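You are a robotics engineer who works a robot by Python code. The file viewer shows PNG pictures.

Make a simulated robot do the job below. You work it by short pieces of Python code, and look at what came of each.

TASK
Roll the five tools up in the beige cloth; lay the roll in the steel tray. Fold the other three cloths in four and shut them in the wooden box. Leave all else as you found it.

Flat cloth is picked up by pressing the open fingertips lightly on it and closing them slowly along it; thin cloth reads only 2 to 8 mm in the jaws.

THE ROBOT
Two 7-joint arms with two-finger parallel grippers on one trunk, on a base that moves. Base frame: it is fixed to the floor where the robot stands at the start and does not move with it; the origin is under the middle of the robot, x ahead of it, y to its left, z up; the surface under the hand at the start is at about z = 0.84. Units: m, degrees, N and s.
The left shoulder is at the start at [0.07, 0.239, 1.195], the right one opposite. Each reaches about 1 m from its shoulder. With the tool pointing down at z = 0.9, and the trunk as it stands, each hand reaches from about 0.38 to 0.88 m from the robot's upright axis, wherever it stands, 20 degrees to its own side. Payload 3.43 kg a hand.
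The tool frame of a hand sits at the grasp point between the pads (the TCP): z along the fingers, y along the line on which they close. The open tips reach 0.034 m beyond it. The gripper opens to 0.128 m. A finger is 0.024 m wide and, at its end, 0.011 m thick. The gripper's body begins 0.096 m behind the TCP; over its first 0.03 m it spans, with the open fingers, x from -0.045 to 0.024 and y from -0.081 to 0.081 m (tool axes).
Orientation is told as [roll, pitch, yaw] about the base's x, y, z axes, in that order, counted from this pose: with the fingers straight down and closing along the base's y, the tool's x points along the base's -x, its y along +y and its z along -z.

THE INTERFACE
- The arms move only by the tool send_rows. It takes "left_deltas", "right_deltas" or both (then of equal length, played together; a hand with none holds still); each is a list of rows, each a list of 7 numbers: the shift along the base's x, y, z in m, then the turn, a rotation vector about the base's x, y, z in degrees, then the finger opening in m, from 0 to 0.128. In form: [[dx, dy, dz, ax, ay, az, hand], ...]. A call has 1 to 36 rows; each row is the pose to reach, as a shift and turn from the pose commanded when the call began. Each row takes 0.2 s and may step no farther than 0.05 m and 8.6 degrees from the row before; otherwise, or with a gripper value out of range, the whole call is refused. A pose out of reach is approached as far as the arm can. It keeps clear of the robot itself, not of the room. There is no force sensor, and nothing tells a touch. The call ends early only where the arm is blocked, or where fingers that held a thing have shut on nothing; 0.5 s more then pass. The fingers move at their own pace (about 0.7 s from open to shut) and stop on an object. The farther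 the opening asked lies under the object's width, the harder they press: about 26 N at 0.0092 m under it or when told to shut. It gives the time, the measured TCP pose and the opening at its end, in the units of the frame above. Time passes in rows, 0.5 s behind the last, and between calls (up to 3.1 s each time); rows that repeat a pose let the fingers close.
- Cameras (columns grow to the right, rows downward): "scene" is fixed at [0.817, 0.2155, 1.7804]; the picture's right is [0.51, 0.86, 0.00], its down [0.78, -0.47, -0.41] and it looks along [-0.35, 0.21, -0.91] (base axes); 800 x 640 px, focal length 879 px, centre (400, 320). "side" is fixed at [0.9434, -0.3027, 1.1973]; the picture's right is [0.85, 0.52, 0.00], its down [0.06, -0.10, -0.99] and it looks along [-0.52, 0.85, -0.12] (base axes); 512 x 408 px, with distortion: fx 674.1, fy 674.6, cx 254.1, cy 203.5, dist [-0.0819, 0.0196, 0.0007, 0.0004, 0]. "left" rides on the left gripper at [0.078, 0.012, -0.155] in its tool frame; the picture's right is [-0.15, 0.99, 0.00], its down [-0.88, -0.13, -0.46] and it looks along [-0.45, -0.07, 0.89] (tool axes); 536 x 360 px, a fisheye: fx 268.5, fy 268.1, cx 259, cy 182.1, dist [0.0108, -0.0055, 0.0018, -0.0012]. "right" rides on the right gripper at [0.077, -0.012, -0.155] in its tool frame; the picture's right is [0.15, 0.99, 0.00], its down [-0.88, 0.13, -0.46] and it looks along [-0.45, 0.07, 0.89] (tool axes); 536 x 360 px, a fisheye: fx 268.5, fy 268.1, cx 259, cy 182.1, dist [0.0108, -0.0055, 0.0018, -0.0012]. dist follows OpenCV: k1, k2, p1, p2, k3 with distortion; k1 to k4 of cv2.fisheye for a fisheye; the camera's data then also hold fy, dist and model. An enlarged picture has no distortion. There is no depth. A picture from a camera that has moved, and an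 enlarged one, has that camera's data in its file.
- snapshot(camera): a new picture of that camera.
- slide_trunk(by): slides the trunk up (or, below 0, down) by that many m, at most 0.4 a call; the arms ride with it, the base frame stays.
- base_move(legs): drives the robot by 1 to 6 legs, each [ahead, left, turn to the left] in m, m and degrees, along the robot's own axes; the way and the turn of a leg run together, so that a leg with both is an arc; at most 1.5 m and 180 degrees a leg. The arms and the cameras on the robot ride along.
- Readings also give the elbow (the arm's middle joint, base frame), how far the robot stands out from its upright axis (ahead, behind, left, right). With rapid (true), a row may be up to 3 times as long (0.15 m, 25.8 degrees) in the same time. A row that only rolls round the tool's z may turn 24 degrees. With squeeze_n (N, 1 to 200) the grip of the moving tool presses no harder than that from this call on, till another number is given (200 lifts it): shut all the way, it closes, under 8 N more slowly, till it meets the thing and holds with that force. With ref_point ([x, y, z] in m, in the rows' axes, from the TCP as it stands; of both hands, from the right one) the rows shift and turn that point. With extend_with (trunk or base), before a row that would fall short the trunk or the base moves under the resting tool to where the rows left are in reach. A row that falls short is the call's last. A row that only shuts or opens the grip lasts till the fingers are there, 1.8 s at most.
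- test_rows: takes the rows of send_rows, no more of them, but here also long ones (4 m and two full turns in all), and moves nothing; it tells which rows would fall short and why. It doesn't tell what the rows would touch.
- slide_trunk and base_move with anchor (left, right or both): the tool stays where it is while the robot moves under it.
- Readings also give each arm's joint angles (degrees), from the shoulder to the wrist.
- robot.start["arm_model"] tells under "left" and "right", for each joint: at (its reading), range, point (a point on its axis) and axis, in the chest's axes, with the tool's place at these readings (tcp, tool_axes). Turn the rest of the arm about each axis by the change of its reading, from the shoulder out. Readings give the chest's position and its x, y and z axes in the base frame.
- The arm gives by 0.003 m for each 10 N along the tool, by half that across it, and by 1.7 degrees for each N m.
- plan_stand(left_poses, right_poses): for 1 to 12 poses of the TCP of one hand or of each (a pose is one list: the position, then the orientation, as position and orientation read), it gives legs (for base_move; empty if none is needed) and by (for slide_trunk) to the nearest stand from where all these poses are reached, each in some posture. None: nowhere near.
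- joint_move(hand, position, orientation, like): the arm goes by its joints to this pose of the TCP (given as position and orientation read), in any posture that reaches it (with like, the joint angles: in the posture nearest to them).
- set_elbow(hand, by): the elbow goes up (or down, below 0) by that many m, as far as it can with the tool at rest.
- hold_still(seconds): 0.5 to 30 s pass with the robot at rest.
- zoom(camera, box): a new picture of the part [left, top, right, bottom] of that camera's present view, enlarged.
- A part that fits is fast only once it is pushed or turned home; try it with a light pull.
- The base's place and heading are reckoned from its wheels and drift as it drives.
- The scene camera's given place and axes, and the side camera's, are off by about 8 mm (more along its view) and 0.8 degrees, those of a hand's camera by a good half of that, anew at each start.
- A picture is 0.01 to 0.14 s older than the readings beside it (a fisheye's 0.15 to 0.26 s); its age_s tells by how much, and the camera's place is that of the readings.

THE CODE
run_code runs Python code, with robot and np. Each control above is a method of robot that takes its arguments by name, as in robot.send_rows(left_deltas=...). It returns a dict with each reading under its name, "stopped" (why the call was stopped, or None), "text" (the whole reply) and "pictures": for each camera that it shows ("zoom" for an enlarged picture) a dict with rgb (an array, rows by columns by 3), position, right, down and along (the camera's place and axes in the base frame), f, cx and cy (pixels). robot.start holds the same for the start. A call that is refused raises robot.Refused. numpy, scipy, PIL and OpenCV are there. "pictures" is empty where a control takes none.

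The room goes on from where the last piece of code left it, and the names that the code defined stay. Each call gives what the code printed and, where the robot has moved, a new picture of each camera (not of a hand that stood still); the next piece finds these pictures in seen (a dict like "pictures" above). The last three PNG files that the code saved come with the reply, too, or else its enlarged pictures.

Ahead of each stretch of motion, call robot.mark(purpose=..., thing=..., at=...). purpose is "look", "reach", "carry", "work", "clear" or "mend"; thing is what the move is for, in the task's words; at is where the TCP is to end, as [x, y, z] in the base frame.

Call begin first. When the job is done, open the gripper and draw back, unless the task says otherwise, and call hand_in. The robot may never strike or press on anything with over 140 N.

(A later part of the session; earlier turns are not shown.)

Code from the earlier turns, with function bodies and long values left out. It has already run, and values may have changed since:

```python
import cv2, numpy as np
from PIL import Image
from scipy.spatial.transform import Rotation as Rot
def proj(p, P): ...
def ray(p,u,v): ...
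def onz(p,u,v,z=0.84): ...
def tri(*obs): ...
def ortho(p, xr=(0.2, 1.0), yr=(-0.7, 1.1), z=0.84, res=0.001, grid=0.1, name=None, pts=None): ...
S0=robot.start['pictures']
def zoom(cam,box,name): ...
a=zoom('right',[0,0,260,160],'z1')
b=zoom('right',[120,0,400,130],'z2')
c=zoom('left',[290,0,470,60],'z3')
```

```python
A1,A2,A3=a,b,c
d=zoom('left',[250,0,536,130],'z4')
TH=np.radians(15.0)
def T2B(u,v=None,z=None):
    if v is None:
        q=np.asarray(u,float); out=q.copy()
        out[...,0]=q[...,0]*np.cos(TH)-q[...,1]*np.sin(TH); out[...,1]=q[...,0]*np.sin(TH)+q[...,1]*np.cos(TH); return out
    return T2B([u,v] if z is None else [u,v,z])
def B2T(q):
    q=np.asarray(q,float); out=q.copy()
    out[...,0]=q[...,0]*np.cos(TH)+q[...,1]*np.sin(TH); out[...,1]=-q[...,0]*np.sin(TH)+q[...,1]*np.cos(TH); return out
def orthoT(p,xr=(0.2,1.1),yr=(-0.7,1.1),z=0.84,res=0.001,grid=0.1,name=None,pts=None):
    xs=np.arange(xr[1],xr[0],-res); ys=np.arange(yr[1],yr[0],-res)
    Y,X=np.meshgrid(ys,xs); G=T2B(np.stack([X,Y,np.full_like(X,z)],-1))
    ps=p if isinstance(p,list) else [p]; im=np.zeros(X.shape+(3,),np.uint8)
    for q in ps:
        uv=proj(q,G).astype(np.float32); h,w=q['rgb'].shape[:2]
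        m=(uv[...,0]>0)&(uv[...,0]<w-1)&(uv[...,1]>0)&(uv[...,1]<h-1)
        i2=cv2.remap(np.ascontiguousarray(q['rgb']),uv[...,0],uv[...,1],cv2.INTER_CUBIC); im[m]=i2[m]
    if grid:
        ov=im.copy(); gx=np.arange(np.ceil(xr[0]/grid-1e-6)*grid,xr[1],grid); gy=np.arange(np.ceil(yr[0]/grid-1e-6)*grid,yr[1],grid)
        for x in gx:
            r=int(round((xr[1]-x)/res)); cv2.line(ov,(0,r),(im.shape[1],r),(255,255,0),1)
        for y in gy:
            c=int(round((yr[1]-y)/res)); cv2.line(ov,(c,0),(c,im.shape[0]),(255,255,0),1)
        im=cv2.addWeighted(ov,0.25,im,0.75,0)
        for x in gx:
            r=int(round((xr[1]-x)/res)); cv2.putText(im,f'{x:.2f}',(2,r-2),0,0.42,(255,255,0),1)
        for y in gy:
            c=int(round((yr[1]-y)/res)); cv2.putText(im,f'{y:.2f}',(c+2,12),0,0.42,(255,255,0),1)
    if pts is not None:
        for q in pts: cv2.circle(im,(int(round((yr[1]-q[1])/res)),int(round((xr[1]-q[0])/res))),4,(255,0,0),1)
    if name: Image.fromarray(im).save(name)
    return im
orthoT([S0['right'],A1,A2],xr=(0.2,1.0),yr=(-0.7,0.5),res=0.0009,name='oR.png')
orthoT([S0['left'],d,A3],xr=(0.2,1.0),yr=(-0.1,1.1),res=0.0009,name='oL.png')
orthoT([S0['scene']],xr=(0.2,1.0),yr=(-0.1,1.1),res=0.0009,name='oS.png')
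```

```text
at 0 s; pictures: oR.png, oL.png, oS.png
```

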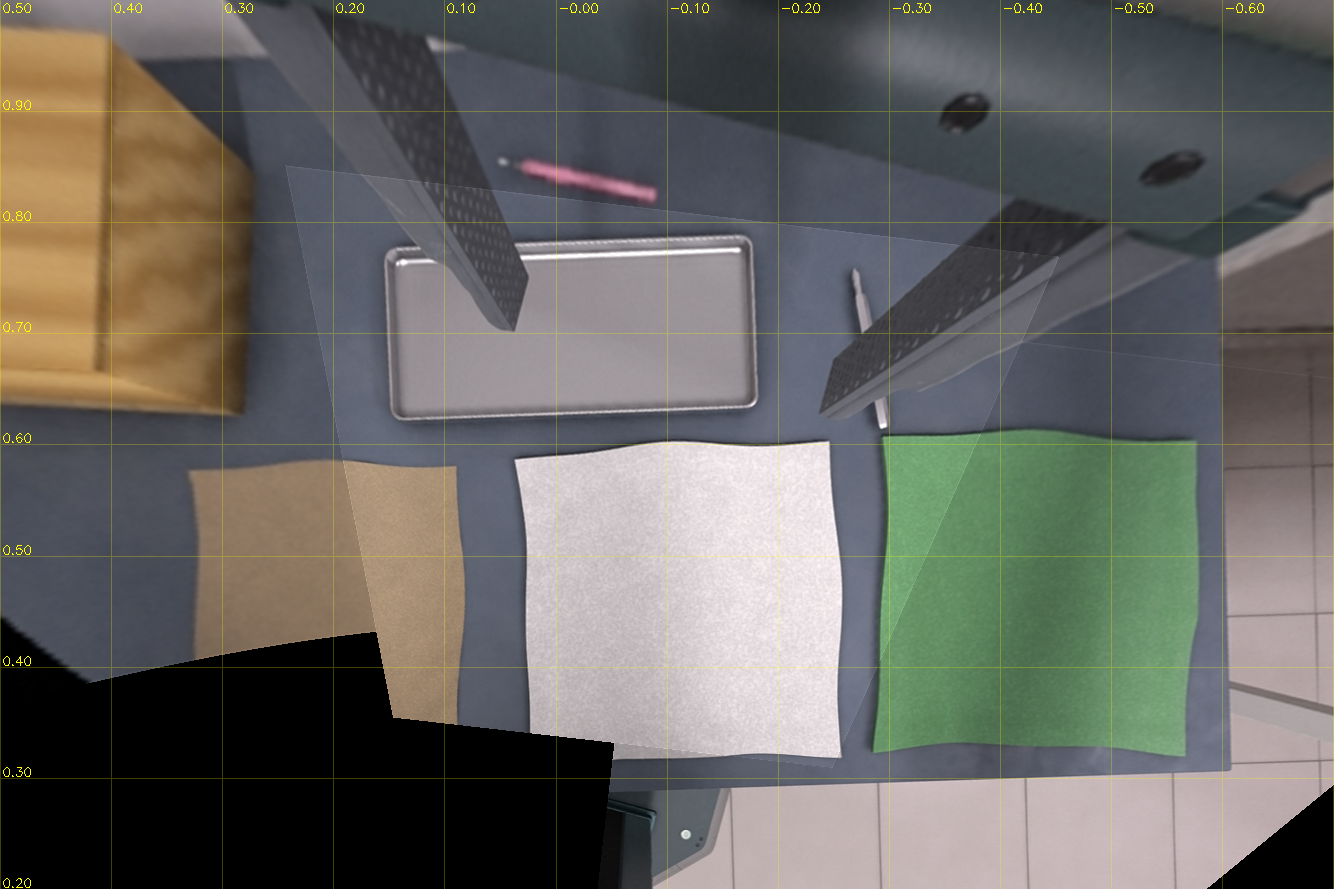

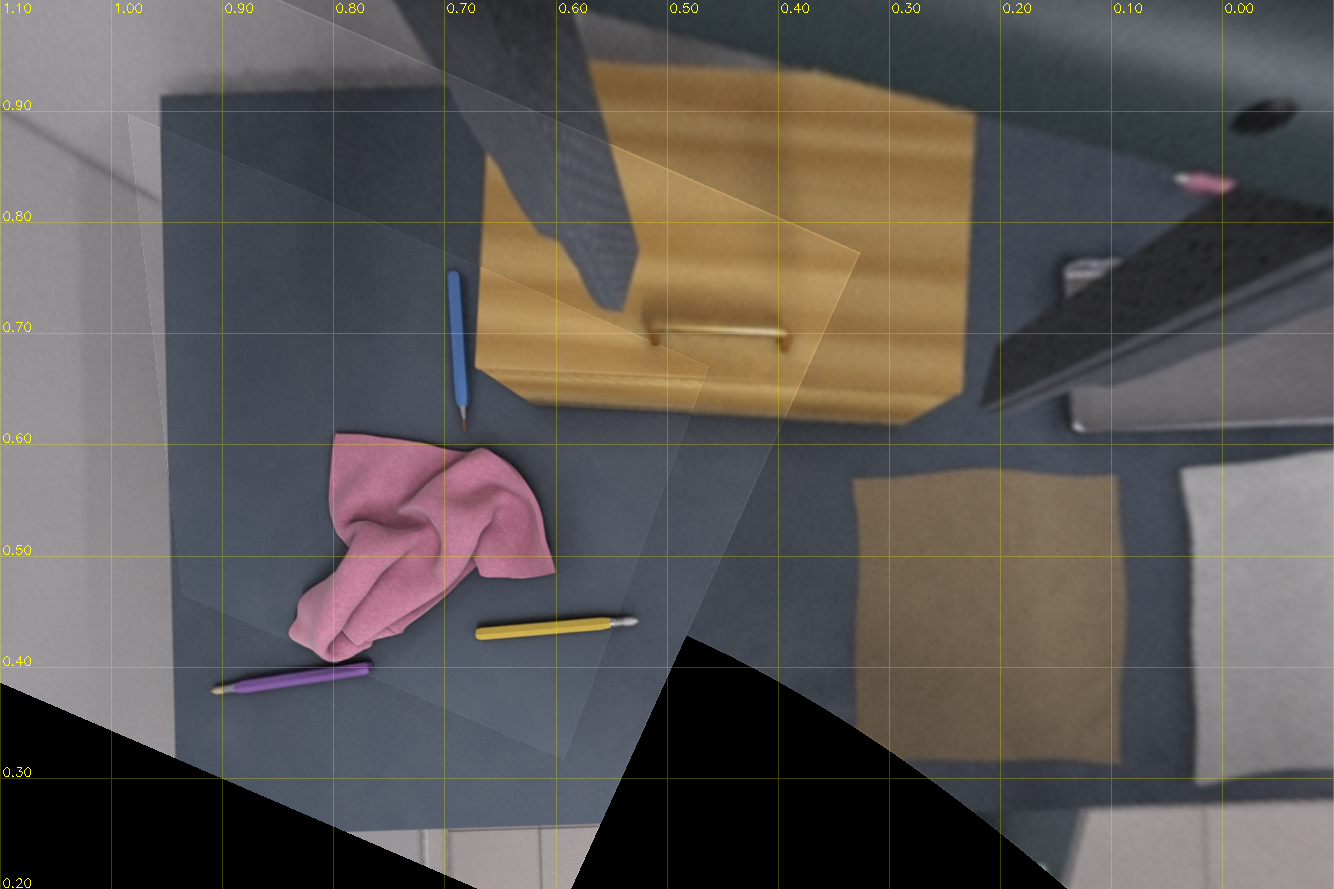

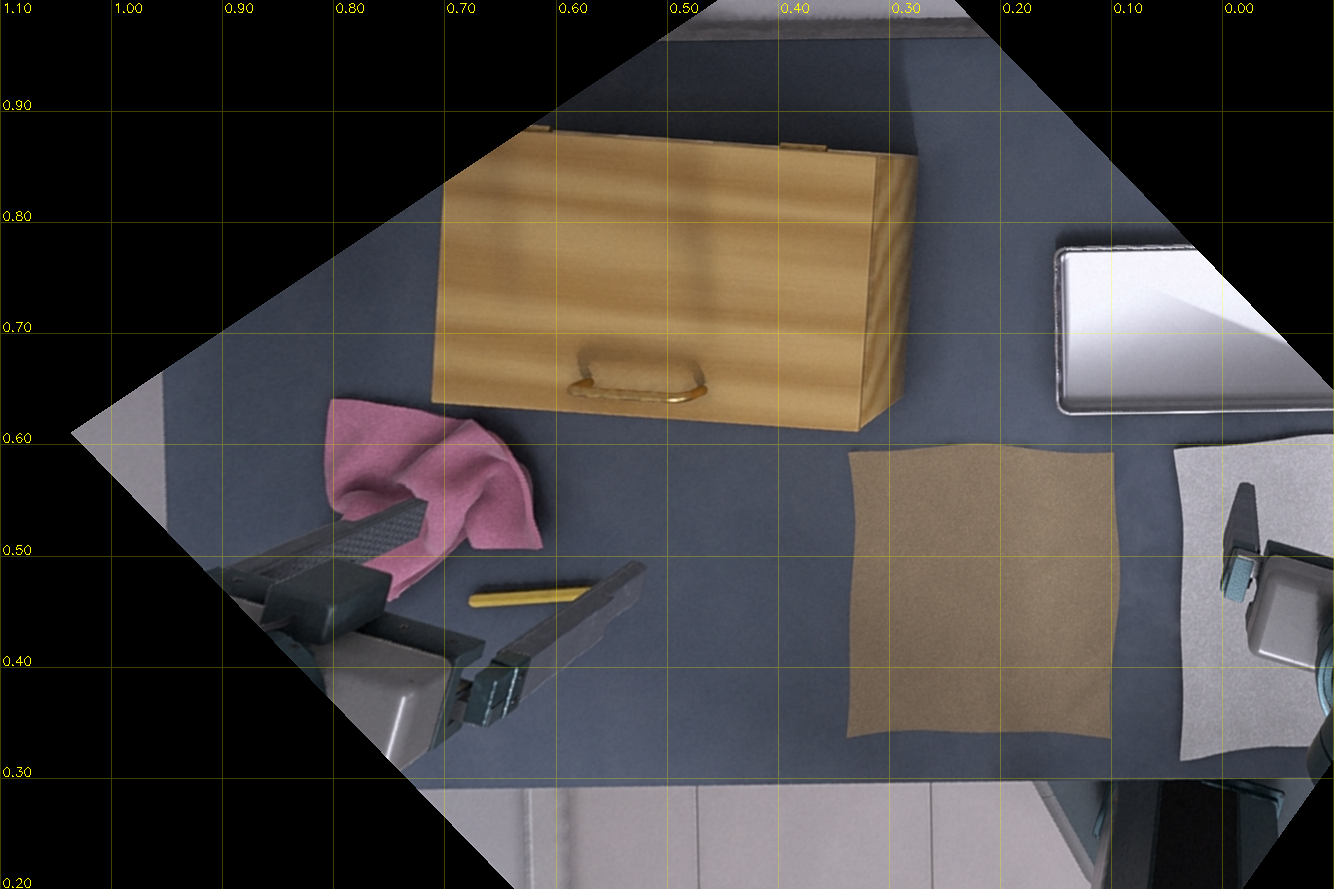

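```python
R0=np.diag([-1.,1,-1])
def ori2R(o): return Rot.from_euler('xyz',o,degrees=True).as_matrix()@R0
def R2ori(R): return Rot.from_matrix(R@R0.T).as_euler('xyz',degrees=True)
ST=dict(robot.start)
def pose(h,st=None):
    st=st or ST; return np.array(st[h+'_position'],float), ori2R(st[h+'_orientation'])
for h in ['left','right']:
    p,R=pose(h); c=S0[h]
    print(h,R.T@(c['position']-p),R.T@c['right'],R.T@c['down'],R.T@c['along'])
def tips(h,st=None):
    st=st or ST; p,R=pose(h,st); w=st[h+'_opening']/2
    return np.array([p+R@np.array([sx*0.012,sy*w,0.034]) for sy in (-1,1) for sx in (-1,1)])
def zoomat(cam,P,half=30,base=None):
    base=base or S0[cam]; u,v=proj(base,P); h,w=base['rgb'].shape[:2]
    u=min(max(u,half),w-half); v=min(max(v,half),h-half)
    return robot.zoom(camera=cam,box=[int(u-half),int(v-half),int(u+half),int(v+half)])['pictures']['zoom']
def draw(p,pts,r=5,col=(255,0,0)):
    im=p['rgb'].copy()
    for i,q in enumerate(proj(p,np.array(pts))):
        if abs(q[0])<5000 and abs(q[1])<5000:
            cv2.circle(im,(int(round(q[0])),int(round(q[1]))),r,col,1)
    return im
ZF={}
ims=[]
for h in ['left','right']:
    t=tips(h)
    for k in (0,1):
        z=zoomat(h,t[2*k:2*k+2].mean(0),half=40); ZF[h,k]=z; ims.append(draw(z,t))
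        print(h,k,z['rgb'].shape,z['f'],proj(z,t[2*k:2*k+2]))
Image.fromarray(np.vstack([np.hstack(ims[:2]),np.hstack(ims[2:])])).save('f.png')
```

```text
left [ 0.0769  0.0112 -0.1555] [-0.147   0.9891 -0.0025] [-0.8807 -0.132  -0.455 ] [-0.4504 -0.0647  0.8905]
right [ 0.0776 -0.0113 -0.1544] [ 0.1458  0.9893 -0.0026] [-0.8808  0.1287 -0.4556] [-0.4504  0.0688  0.8901]
left 0 (536, 536, 3) 1603.7 [[312.8683 355.4792]
 [260.2507 189.128 ]]
left 1 (536, 536, 3) 1567.4 [[253.129  367.4522]
 [252.1972 190.8105]]
right 0 (536, 536, 3) 1556.5 [[292.5892 369.7477]
 [292.791  193.9336]]
right 1 (536, 536, 3) 1613.0 [[230.9559 354.87  ]
 [283.4704 187.4979]]
at 0 s; pictures: f.png
```

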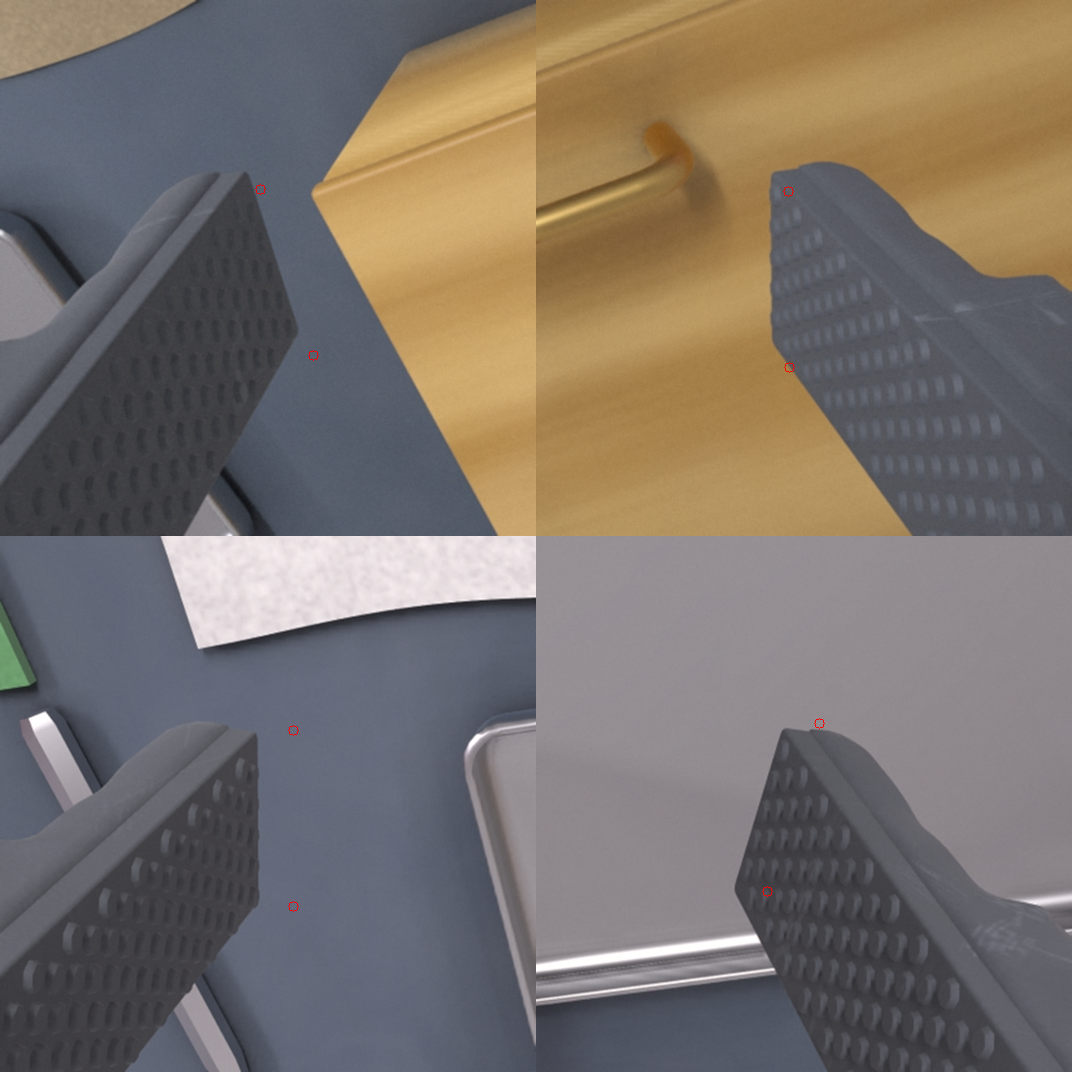

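```python
def crop(p,x0,y0,w,h):
    q=dict(p); q['rgb']=p['rgb'][y0:y0+h,x0:x0+w]; q['cx']=p['cx']-x0; q['cy']=p['cy']-y0; return q
def sheet(items,name,n=4,size=400):
    # items: list of (label, picture); returns nothing, tiles are size x size
    rows=(len(items)+n-1)//n; im=np.zeros((rows*size,n*size,3),np.uint8)
    for i,(l,p) in enumerate(items):
        t=p['rgb'].copy(); cv2.putText(t,l,(3,14),0,0.5,(255,255,0),1)
        im[(i//n)*size:(i//n)*size+t.shape[0],(i%n)*size:(i%n)*size+t.shape[1]]=t
    Image.fromarray(im).save(name)
def zc(cam,P,half=40,size=400,base=None):
    z=zoomat(cam,P,half,base); u,v=proj(z,P); h,w=z['rgb'].shape[:2]
    x0=int(np.clip(u-size/2,0,w-size)); y0=int(np.clip(v-size/2,0,h-size)); return crop(z,x0,y0,size,size)
L={'BNL':(0.335,0.335,.841),'BNR':(0.335,0.097,.841),'BFL':(0.585,0.335,.841),'BFR':(0.585,0.095,.841),
'WNL':(0.31,0.032,.845),'WFL':(0.59,0.04,.845),'WFR':(0.605,-0.245,.845),'WNR':(0.32,-0.255,.845),'GFL':(0.607,-0.295,.845),
'XFR':(0.635,0.285,0.955),'XFL':(0.655,0.62,0.955),'XBR':(0.855,0.275,0.955),'XBL':(0.875,0.61,0.955),'PFL':(0.62,0.80,.845)}
L={k:T2B(v) for k,v in L.items()}
I1=[(c+' '+k,zc(c,L[k],half=45)) for c,k in [('scene','BNL'),('scene','BNR'),('scene','BFL'),('scene','BFR'),('scene','WNL'),('scene','WFL'),('scene','XFR'),('scene','XFL'),('scene','XBR'),('scene','PFL')]]
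tl=tips('left'); tr=tips('right')
I1+=[('scene Ltip0',zc('scene',tl[:2].mean(0),45)),('scene Ltip1',zc('scene',tl[2:].mean(0),45))]
sheet(I1,'s1.png')
I2=[(c+' '+k,zc(c,L[k],half=30)) for c,k in [('left','BNR'),('left','BFL'),('left','BFR'),('left','WNL'),('left','WFL'),('left','WFR'),('left','GFL'),('left','XFR'),('left','XFL'),('left','PFL')]]
I2+=[('side Ltip0',zc('side',tl[:2].mean(0),35)),('side Ltip1',zc('side',tl[2:].mean(0),35))]
sheet(I2,'s2.png')
I3=[(c+' '+k,zc(c,L[k],half=35)) for c,k in [('right','BFL'),('right','BFR'),('right','WFL'),('right','WFR'),('right','GFL'),('right','XFR'),('right','XBR'),('side','BNL'),('side','BFL'),('side','XFR'),('side','XBR'),('side','XBL')]]
sheet(I3,'s3.png')
```

```text
at 0 s; pictures: s1.png, s2.png, s3.png
```

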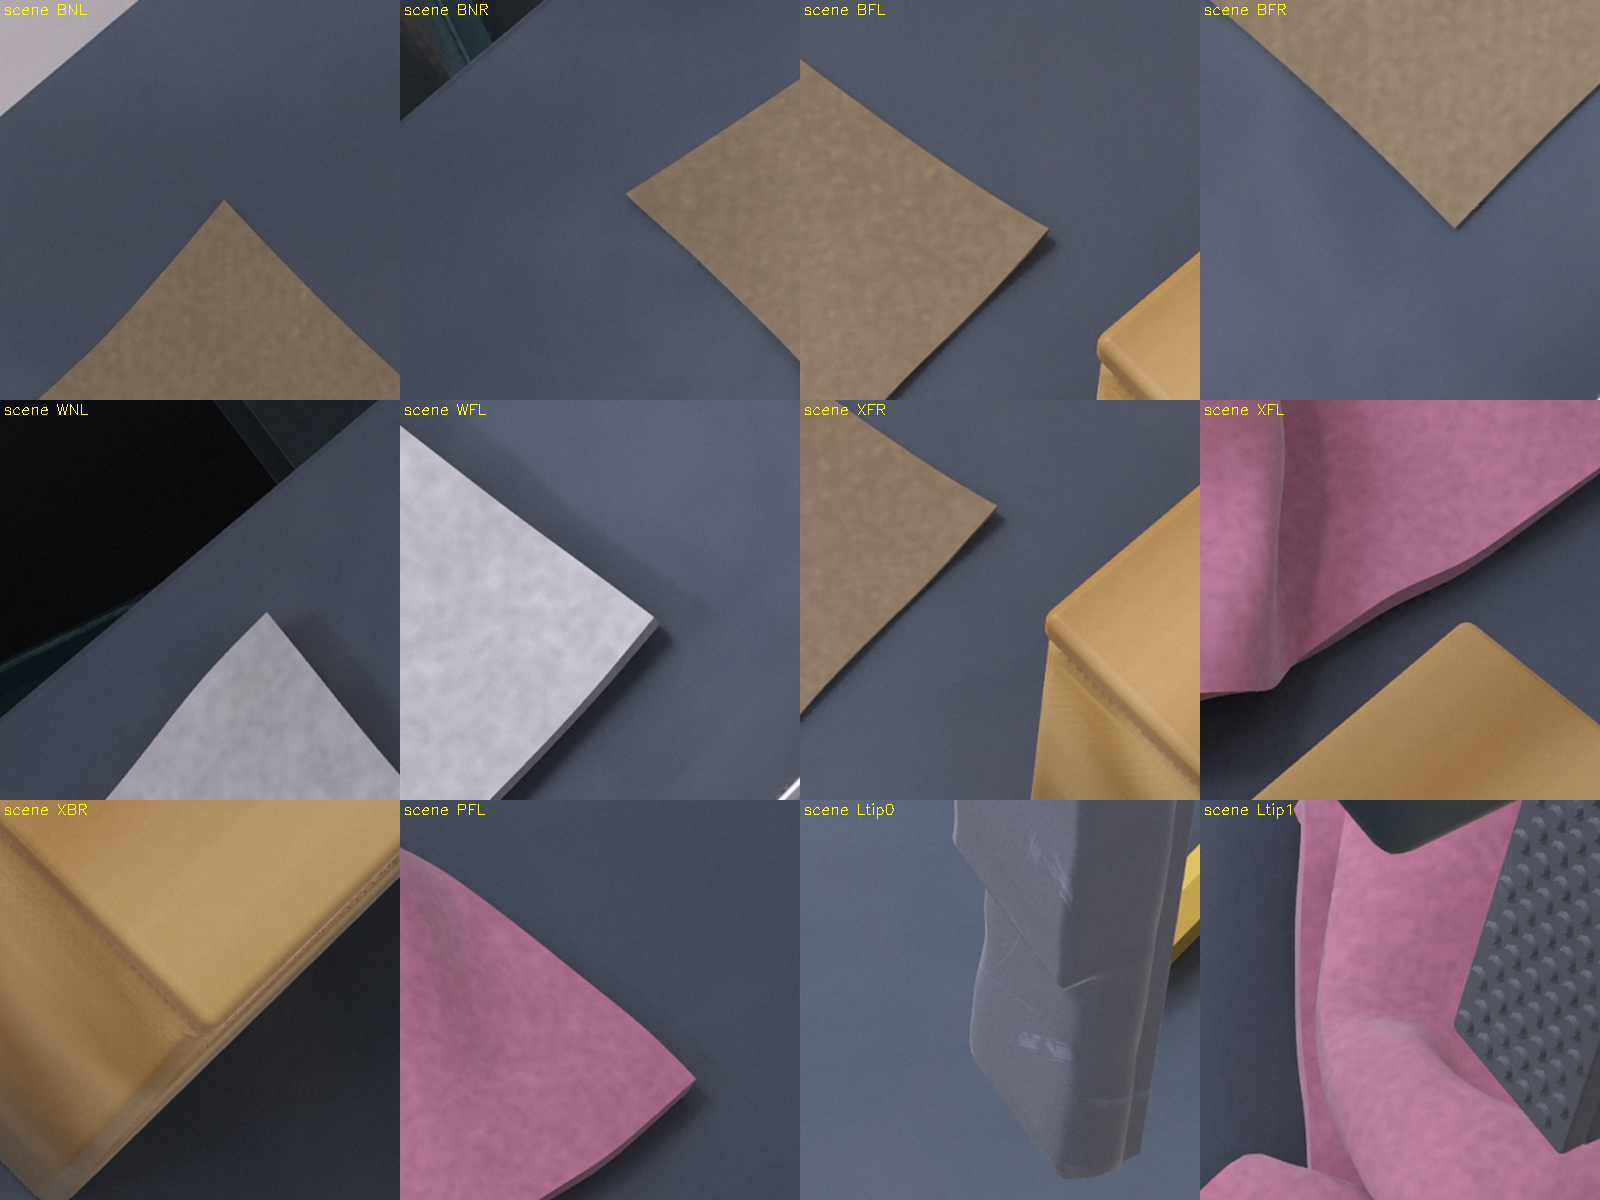

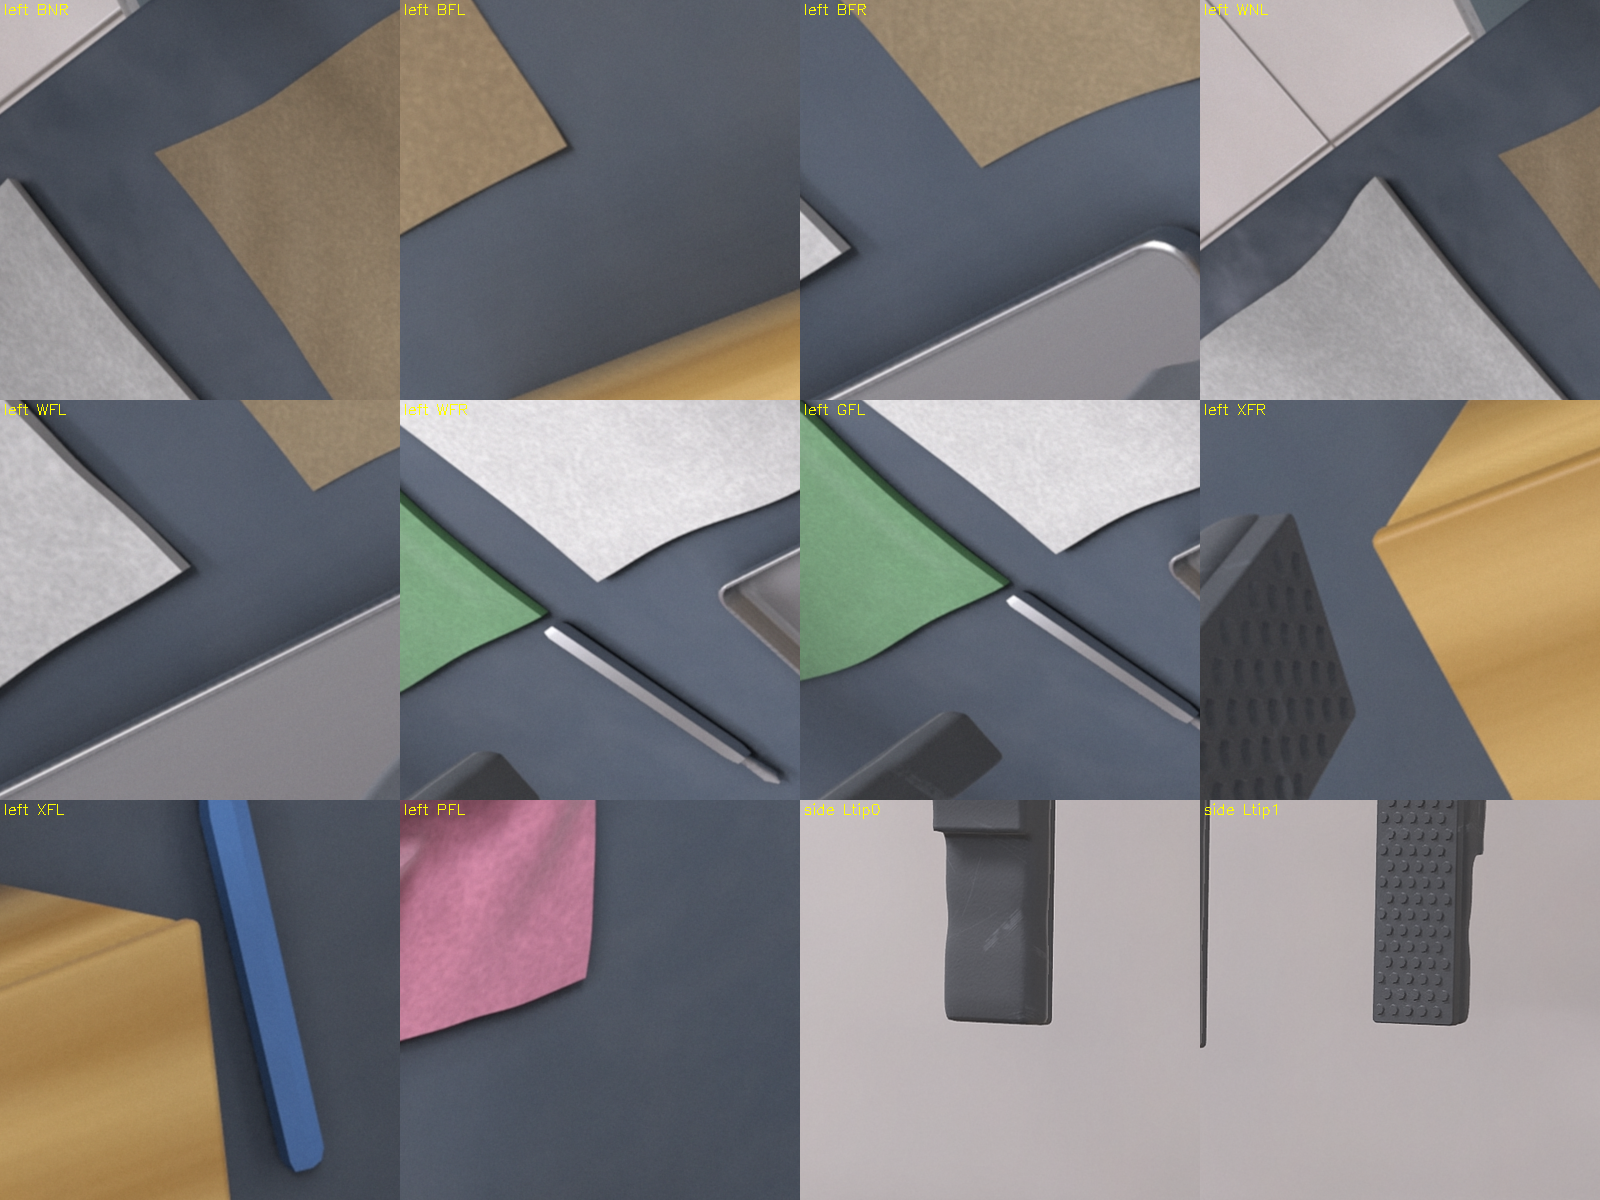

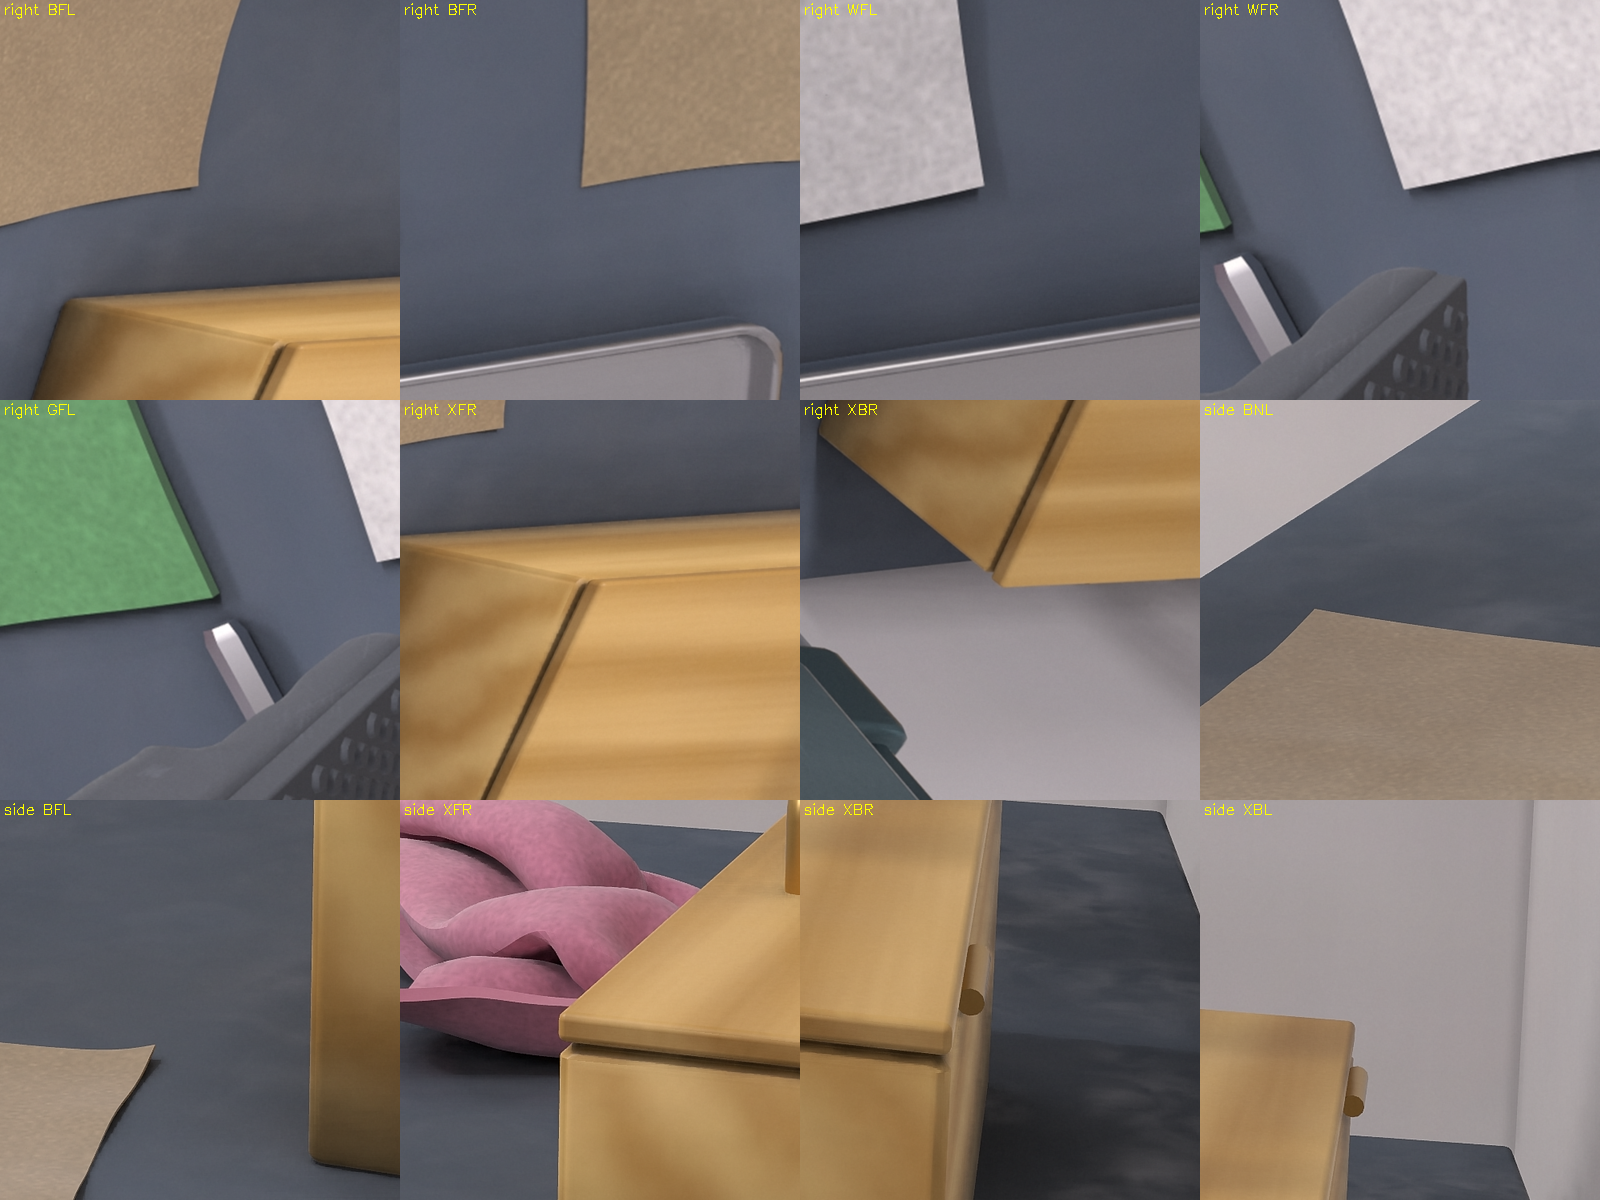

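```python
L['HR']=T2B((0.665,0.40,0.985)); L['HL']=T2B((0.67,0.50,0.985)); L['TBL']=T2B((0.93,0.955,0.84))
I4=[('scene Rtip0',zc('scene',tr[:2].mean(0),55)),('scene Rtip1',zc('scene',tr[2:].mean(0),55)),('side Rtip0',zc('side',tr[:2].mean(0),45)),('side Rtip1',zc('side',tr[2:].mean(0),45))]
I4+=[(c+' '+k,zc(c,L[k],half=h)) for c,k,h in [('scene','HR',55),('scene','HL',55),('side','HR',35),('left','HR',25),('left','HL',25),('left','TBL',35),('side','TBL',35),('right','WNR',35)]]
sheet(I4,'s4.png')
```

```text
at 0 s; pictures: s4.png
```

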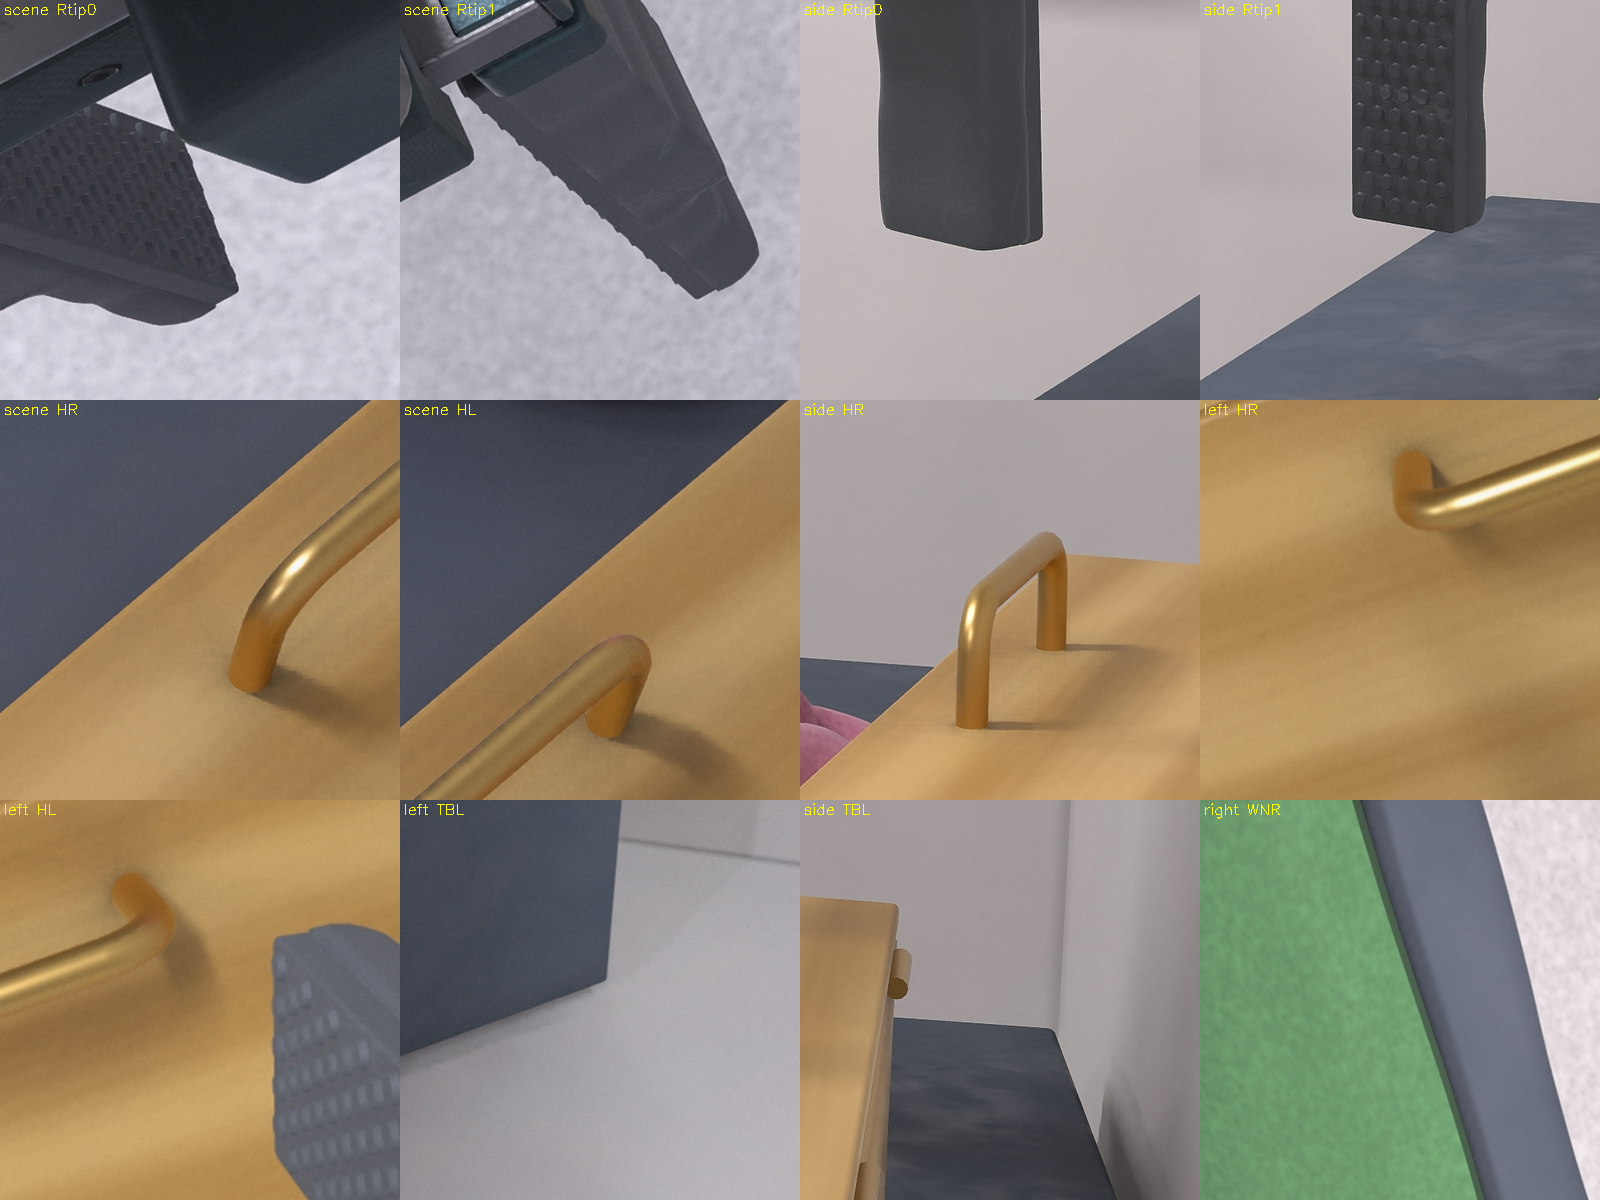

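```python
from scipy.optimize import least_squares
OBS=[]  # cam, pic, uv, landmark(str or ('tip',p,R,sx,sy,w)), sigma px, stand id
def slim(p): return {k:v for k,v in p.items() if k!='rgb'}
def addsheet(I,i,uv,lm=None,sig=2.0,stand=0,n=4,size=400):
    l,p=I[i]; cam,k=l.split()[:2]
    OBS.append((cam,slim(p),np.array([uv[0]-(i%n)*size,uv[1]-(i//n)*size],float),lm or k,sig,stand))
def tipl(h,sx,sy,st=None):
    st=st or ST; p,R=pose(h,st); return ('tip',p,R,sx,sy,st[h+'_opening']/2)
for i,uv in enumerate([(224,200),(626,194),(1049,229),(1455,228),(267,612),(654,618),(1049,612),(1466,620),(208,1024),(696,1079)]): addsheet(I1,i,uv,sig=2 if i not in(6,7,8) else 4)
addsheet(I1,10,(1141,1154),tipl('left',-1,-1),4); addsheet(I1,11,(1454,1025),tipl('left',1,1),4); addsheet(I1,11,(1562,1153),tipl('left',-1,1),4)
for i,uv in enumerate([(155,153),(567,146),(982,168),(1375,177),(187,567),(598,582),(1005,585),(1372,542),(199,922),(586,978)]): addsheet(I2,i,uv,sig=2 if i not in(7,8) else 4)
addsheet(I2,10,(1052,1023),tipl('left',-1,-1),3); addsheet(I2,11,(1373,1022),tipl('left',1,1),3); addsheet(I2,11,(1455,1024),tipl('left',-1,1),3)
for i,uv in enumerate([(198,186),(582,187),(984,186),(1404,189),(212,597),(600,582),(1005,587),(1315,609),(155,1045),(560,1016),(952,1022),(1355,1022)]): addsheet(I3,i,uv,sig=2 if i not in(5,6,9,10,11) else 4)
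addsheet(I4,0,(239,291),tipl('right',-1,-1),4); addsheet(I4,1,(696,299),tipl('right',-1,1),4)
addsheet(I4,2,(1043,238),tipl('right',-1,-1),4); addsheet(I4,3,(1353,216),tipl('right',1,1),4); addsheet(I4,3,(1454,233),tipl('right',-1,1),4)
addsheet(I4,4,(249,675),'HR',4); addsheet(I4,5,(606,720),'HL',4); addsheet(I4,6,(972,725),'HR',3); addsheet(I4,6,(1051,647),'HL',3); addsheet(I4,7,(1412,466),'HR',4); addsheet(I4,8,(130,890),'HL',4)
addsheet(I4,9,(607,981),'TBL',3); addsheet(I4,10,(1055,1029),'TBL',3)
for (h,k),uvs in {('left',0):[(298,331),(247,172)],('left',1):[(236,341),(236,172)],('right',0):[(259,365),(258,194)],('right',1):[(199,354),(248,193)]}.items():
    for sx,uv in zip((-1,1),uvs): OBS.append((h,slim(ZF[h,k]),np.array(uv,float),tipl(h,sx,2*k-1),5,0))
CAMS=['scene','side','left','right']
COR={c:np.zeros(6) for c in CAMS}
def corr(p,c):
    M=np.array([p['right'],p['down'],p['along']]).T; U,_,Vt=np.linalg.svd(M); M=U@Vt
    M2=M@Rot.from_rotvec(c[:3]).as_matrix(); q=dict(p); q['position']=np.array(p['position'])+M@c[3:]
    q['right'],q['down'],q['along']=M2.T; return q
ZOFF={'BNL':0.001,'BNR':0.001,'BFR':0.001,'TBL':0.0}
def BA(verbose=True):
    names=sorted({o[3] for o in OBS if isinstance(o[3],str)})
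    x0=np.concatenate([np.concatenate([COR[c] for c in CAMS]),[0.0115,0.84],np.concatenate([L[n] for n in names])])
    def res(x,det=False):
        r=[];C={c:x[6*i:6*i+6] for i,c in enumerate(CAMS)}; hw,zt=x[24:26]; P={n:x[26+3*i:29+3*i] for i,n in enumerate(names)}; D=[]
        for cam,p,uv,lm,sig,sd in OBS:
            X=P[lm] if isinstance(lm,str) else lm[1]+lm[2]@np.array([lm[3]*hw,lm[4]*lm[5],0.034])
            e=proj(corr(p,C[cam]),X)-uv; dist=np.linalg.norm(X-p['position'])
            s=np.hypot(sig,(0.0003 if isinstance(lm,str) else 0.0007)*p['f']/dist); r+=list(e/s); D.append((cam,lm if isinstance(lm,str) else 'tip',(e*dist/p['f']*1000).round(1)))
        for c in CAMS:
            k=1 if c in('scene','side') else 0.55
            r+=list(C[c][:3]/np.radians(0.6*k))+list(C[c][3:]/(np.array([0.006,0.006,0.012])*k))
        for n,z in ZOFF.items():
            if n in P: r.append((P[n][2]-zt-z)/0.001)
        for n in ['XFL','XBR','XBL','HR','HL']: r.append((P[n][2]-P['XFR'][2])/0.001)
        for n in ['WNL','WFR','GFL']: r.append((P[n][2]-P['WFL'][2])/0.002)
        r.append((zt-0.84)/0.005)
        return (np.array(r),C,P,hw,zt,D) if det else np.array(r)
    s=least_squares(res,x0,x_scale=0.01); r,C,P,hw,zt,D=res(s.x,True)
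    cov=np.linalg.pinv(s.jac.T@s.jac)
    for c in CAMS: COR[c]=C[c]; print(c,np.degrees(C[c][:3]).round(2),(C[c][3:]*1000).round(1))
    L.update(P); print('rms',np.sqrt((r**2).mean()),'hw',hw,'zt',zt,'+-',np.sqrt(cov[25,25]))
    if verbose:
        for n in names: print(n,P[n],B2T(P[n]))
        print([d for d in D if np.abs(d[2]).max()>1.0])
BA()
```

```text
scene [ 0.53 -1.07 -0.86] [ 4.3 -1.2 -2. ]
side [ 0.08 -0.   -0.71] [-1.5 -3.5  7.1]
left [-0.45  0.21  0.07] [ 1.1  1.6 -2. ]
right [ 0.34  0.11 -0.07] [ 3.9  1.2 -0.8]
rms 0.44725387599174293 hw 0.011587388862068526 zt 0.8397137528887512 +- 0.0011871013402242414
BFL [0.4693 0.4721 0.8437] [0.5755 0.3346 0.8437]
BFR [0.5354 0.2421 0.8406] [0.5798 0.0953 0.8406]
BNL [0.2181 0.4027 0.841 ] [0.3149 0.3325 0.841 ]
BNR [0.284  0.1724 0.8406] [0.3189 0.093  0.8406]
GFL [ 0.6595 -0.1208  0.8442] [ 0.6058 -0.2873  0.8442]
HL [0.5085 0.6529 0.9577] [0.6601 0.499  0.9577]
HR [0.5275 0.5653 0.9575] [0.6558 0.4095 0.9575]
PFL [0.3877 0.9295 0.8469] [0.6151 0.7974 0.8469]
TBL [0.6457 1.1727 0.8397] [0.9272 0.9656 0.8397]
WFL [0.5541 0.191  0.844 ] [0.5846 0.0411 0.844 ]
WFR [ 0.6428 -0.0752  0.8447] [ 0.6014 -0.239   0.8447]
WNL [0.2844 0.1067 0.8447] [0.3023 0.0294 0.8447]
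XBL [0.6723 0.8148 0.9574] [0.8603 0.613  0.9574]
XBR [0.7431 0.4843 0.958 ] [0.8431 0.2755 0.958 ]
XFL [0.4588 0.7687 0.9576] [0.6421 0.6238 0.9576]
XFR [0.5301 0.4389 0.9574] [0.6257 0.2868 0.9574]
[('right', 'XFR', array([3.3, 0.7])), ('scene', 'tip', array([-1.1,  0.6]))]
at 0 s; pictures: none, as the robot has not moved
```

```python
def C(cam,p): return corr(p,COR[cam])
def zoom(cam,box,name=None):
    p=C(cam,robot.zoom(camera=cam,box=[int(b) for b in box])['pictures']['zoom'])
    if name: Image.fromarray(p['rgb']).save(name+'.png')
    return p
zr=[C('right',q) for q in (S0['right'],A1,A2)]+[zoom('right',[240,190,370,260]),zoom('right',[110,110,230,220])]
zl=[C('left',q) for q in (S0['left'],d,A3)]
orthoT(zr,xr=(0.25,0.95),yr=(-0.65,0.35),z=0.845,res=0.0007,grid=0.05,name='oR.png')
orthoT(zl,xr=(0.25,0.95),yr=(0.0,1.0),z=0.845,res=0.0007,grid=0.05,name='oL.png')
```

```text
at 0 s; pictures: oR.png, oL.png
```

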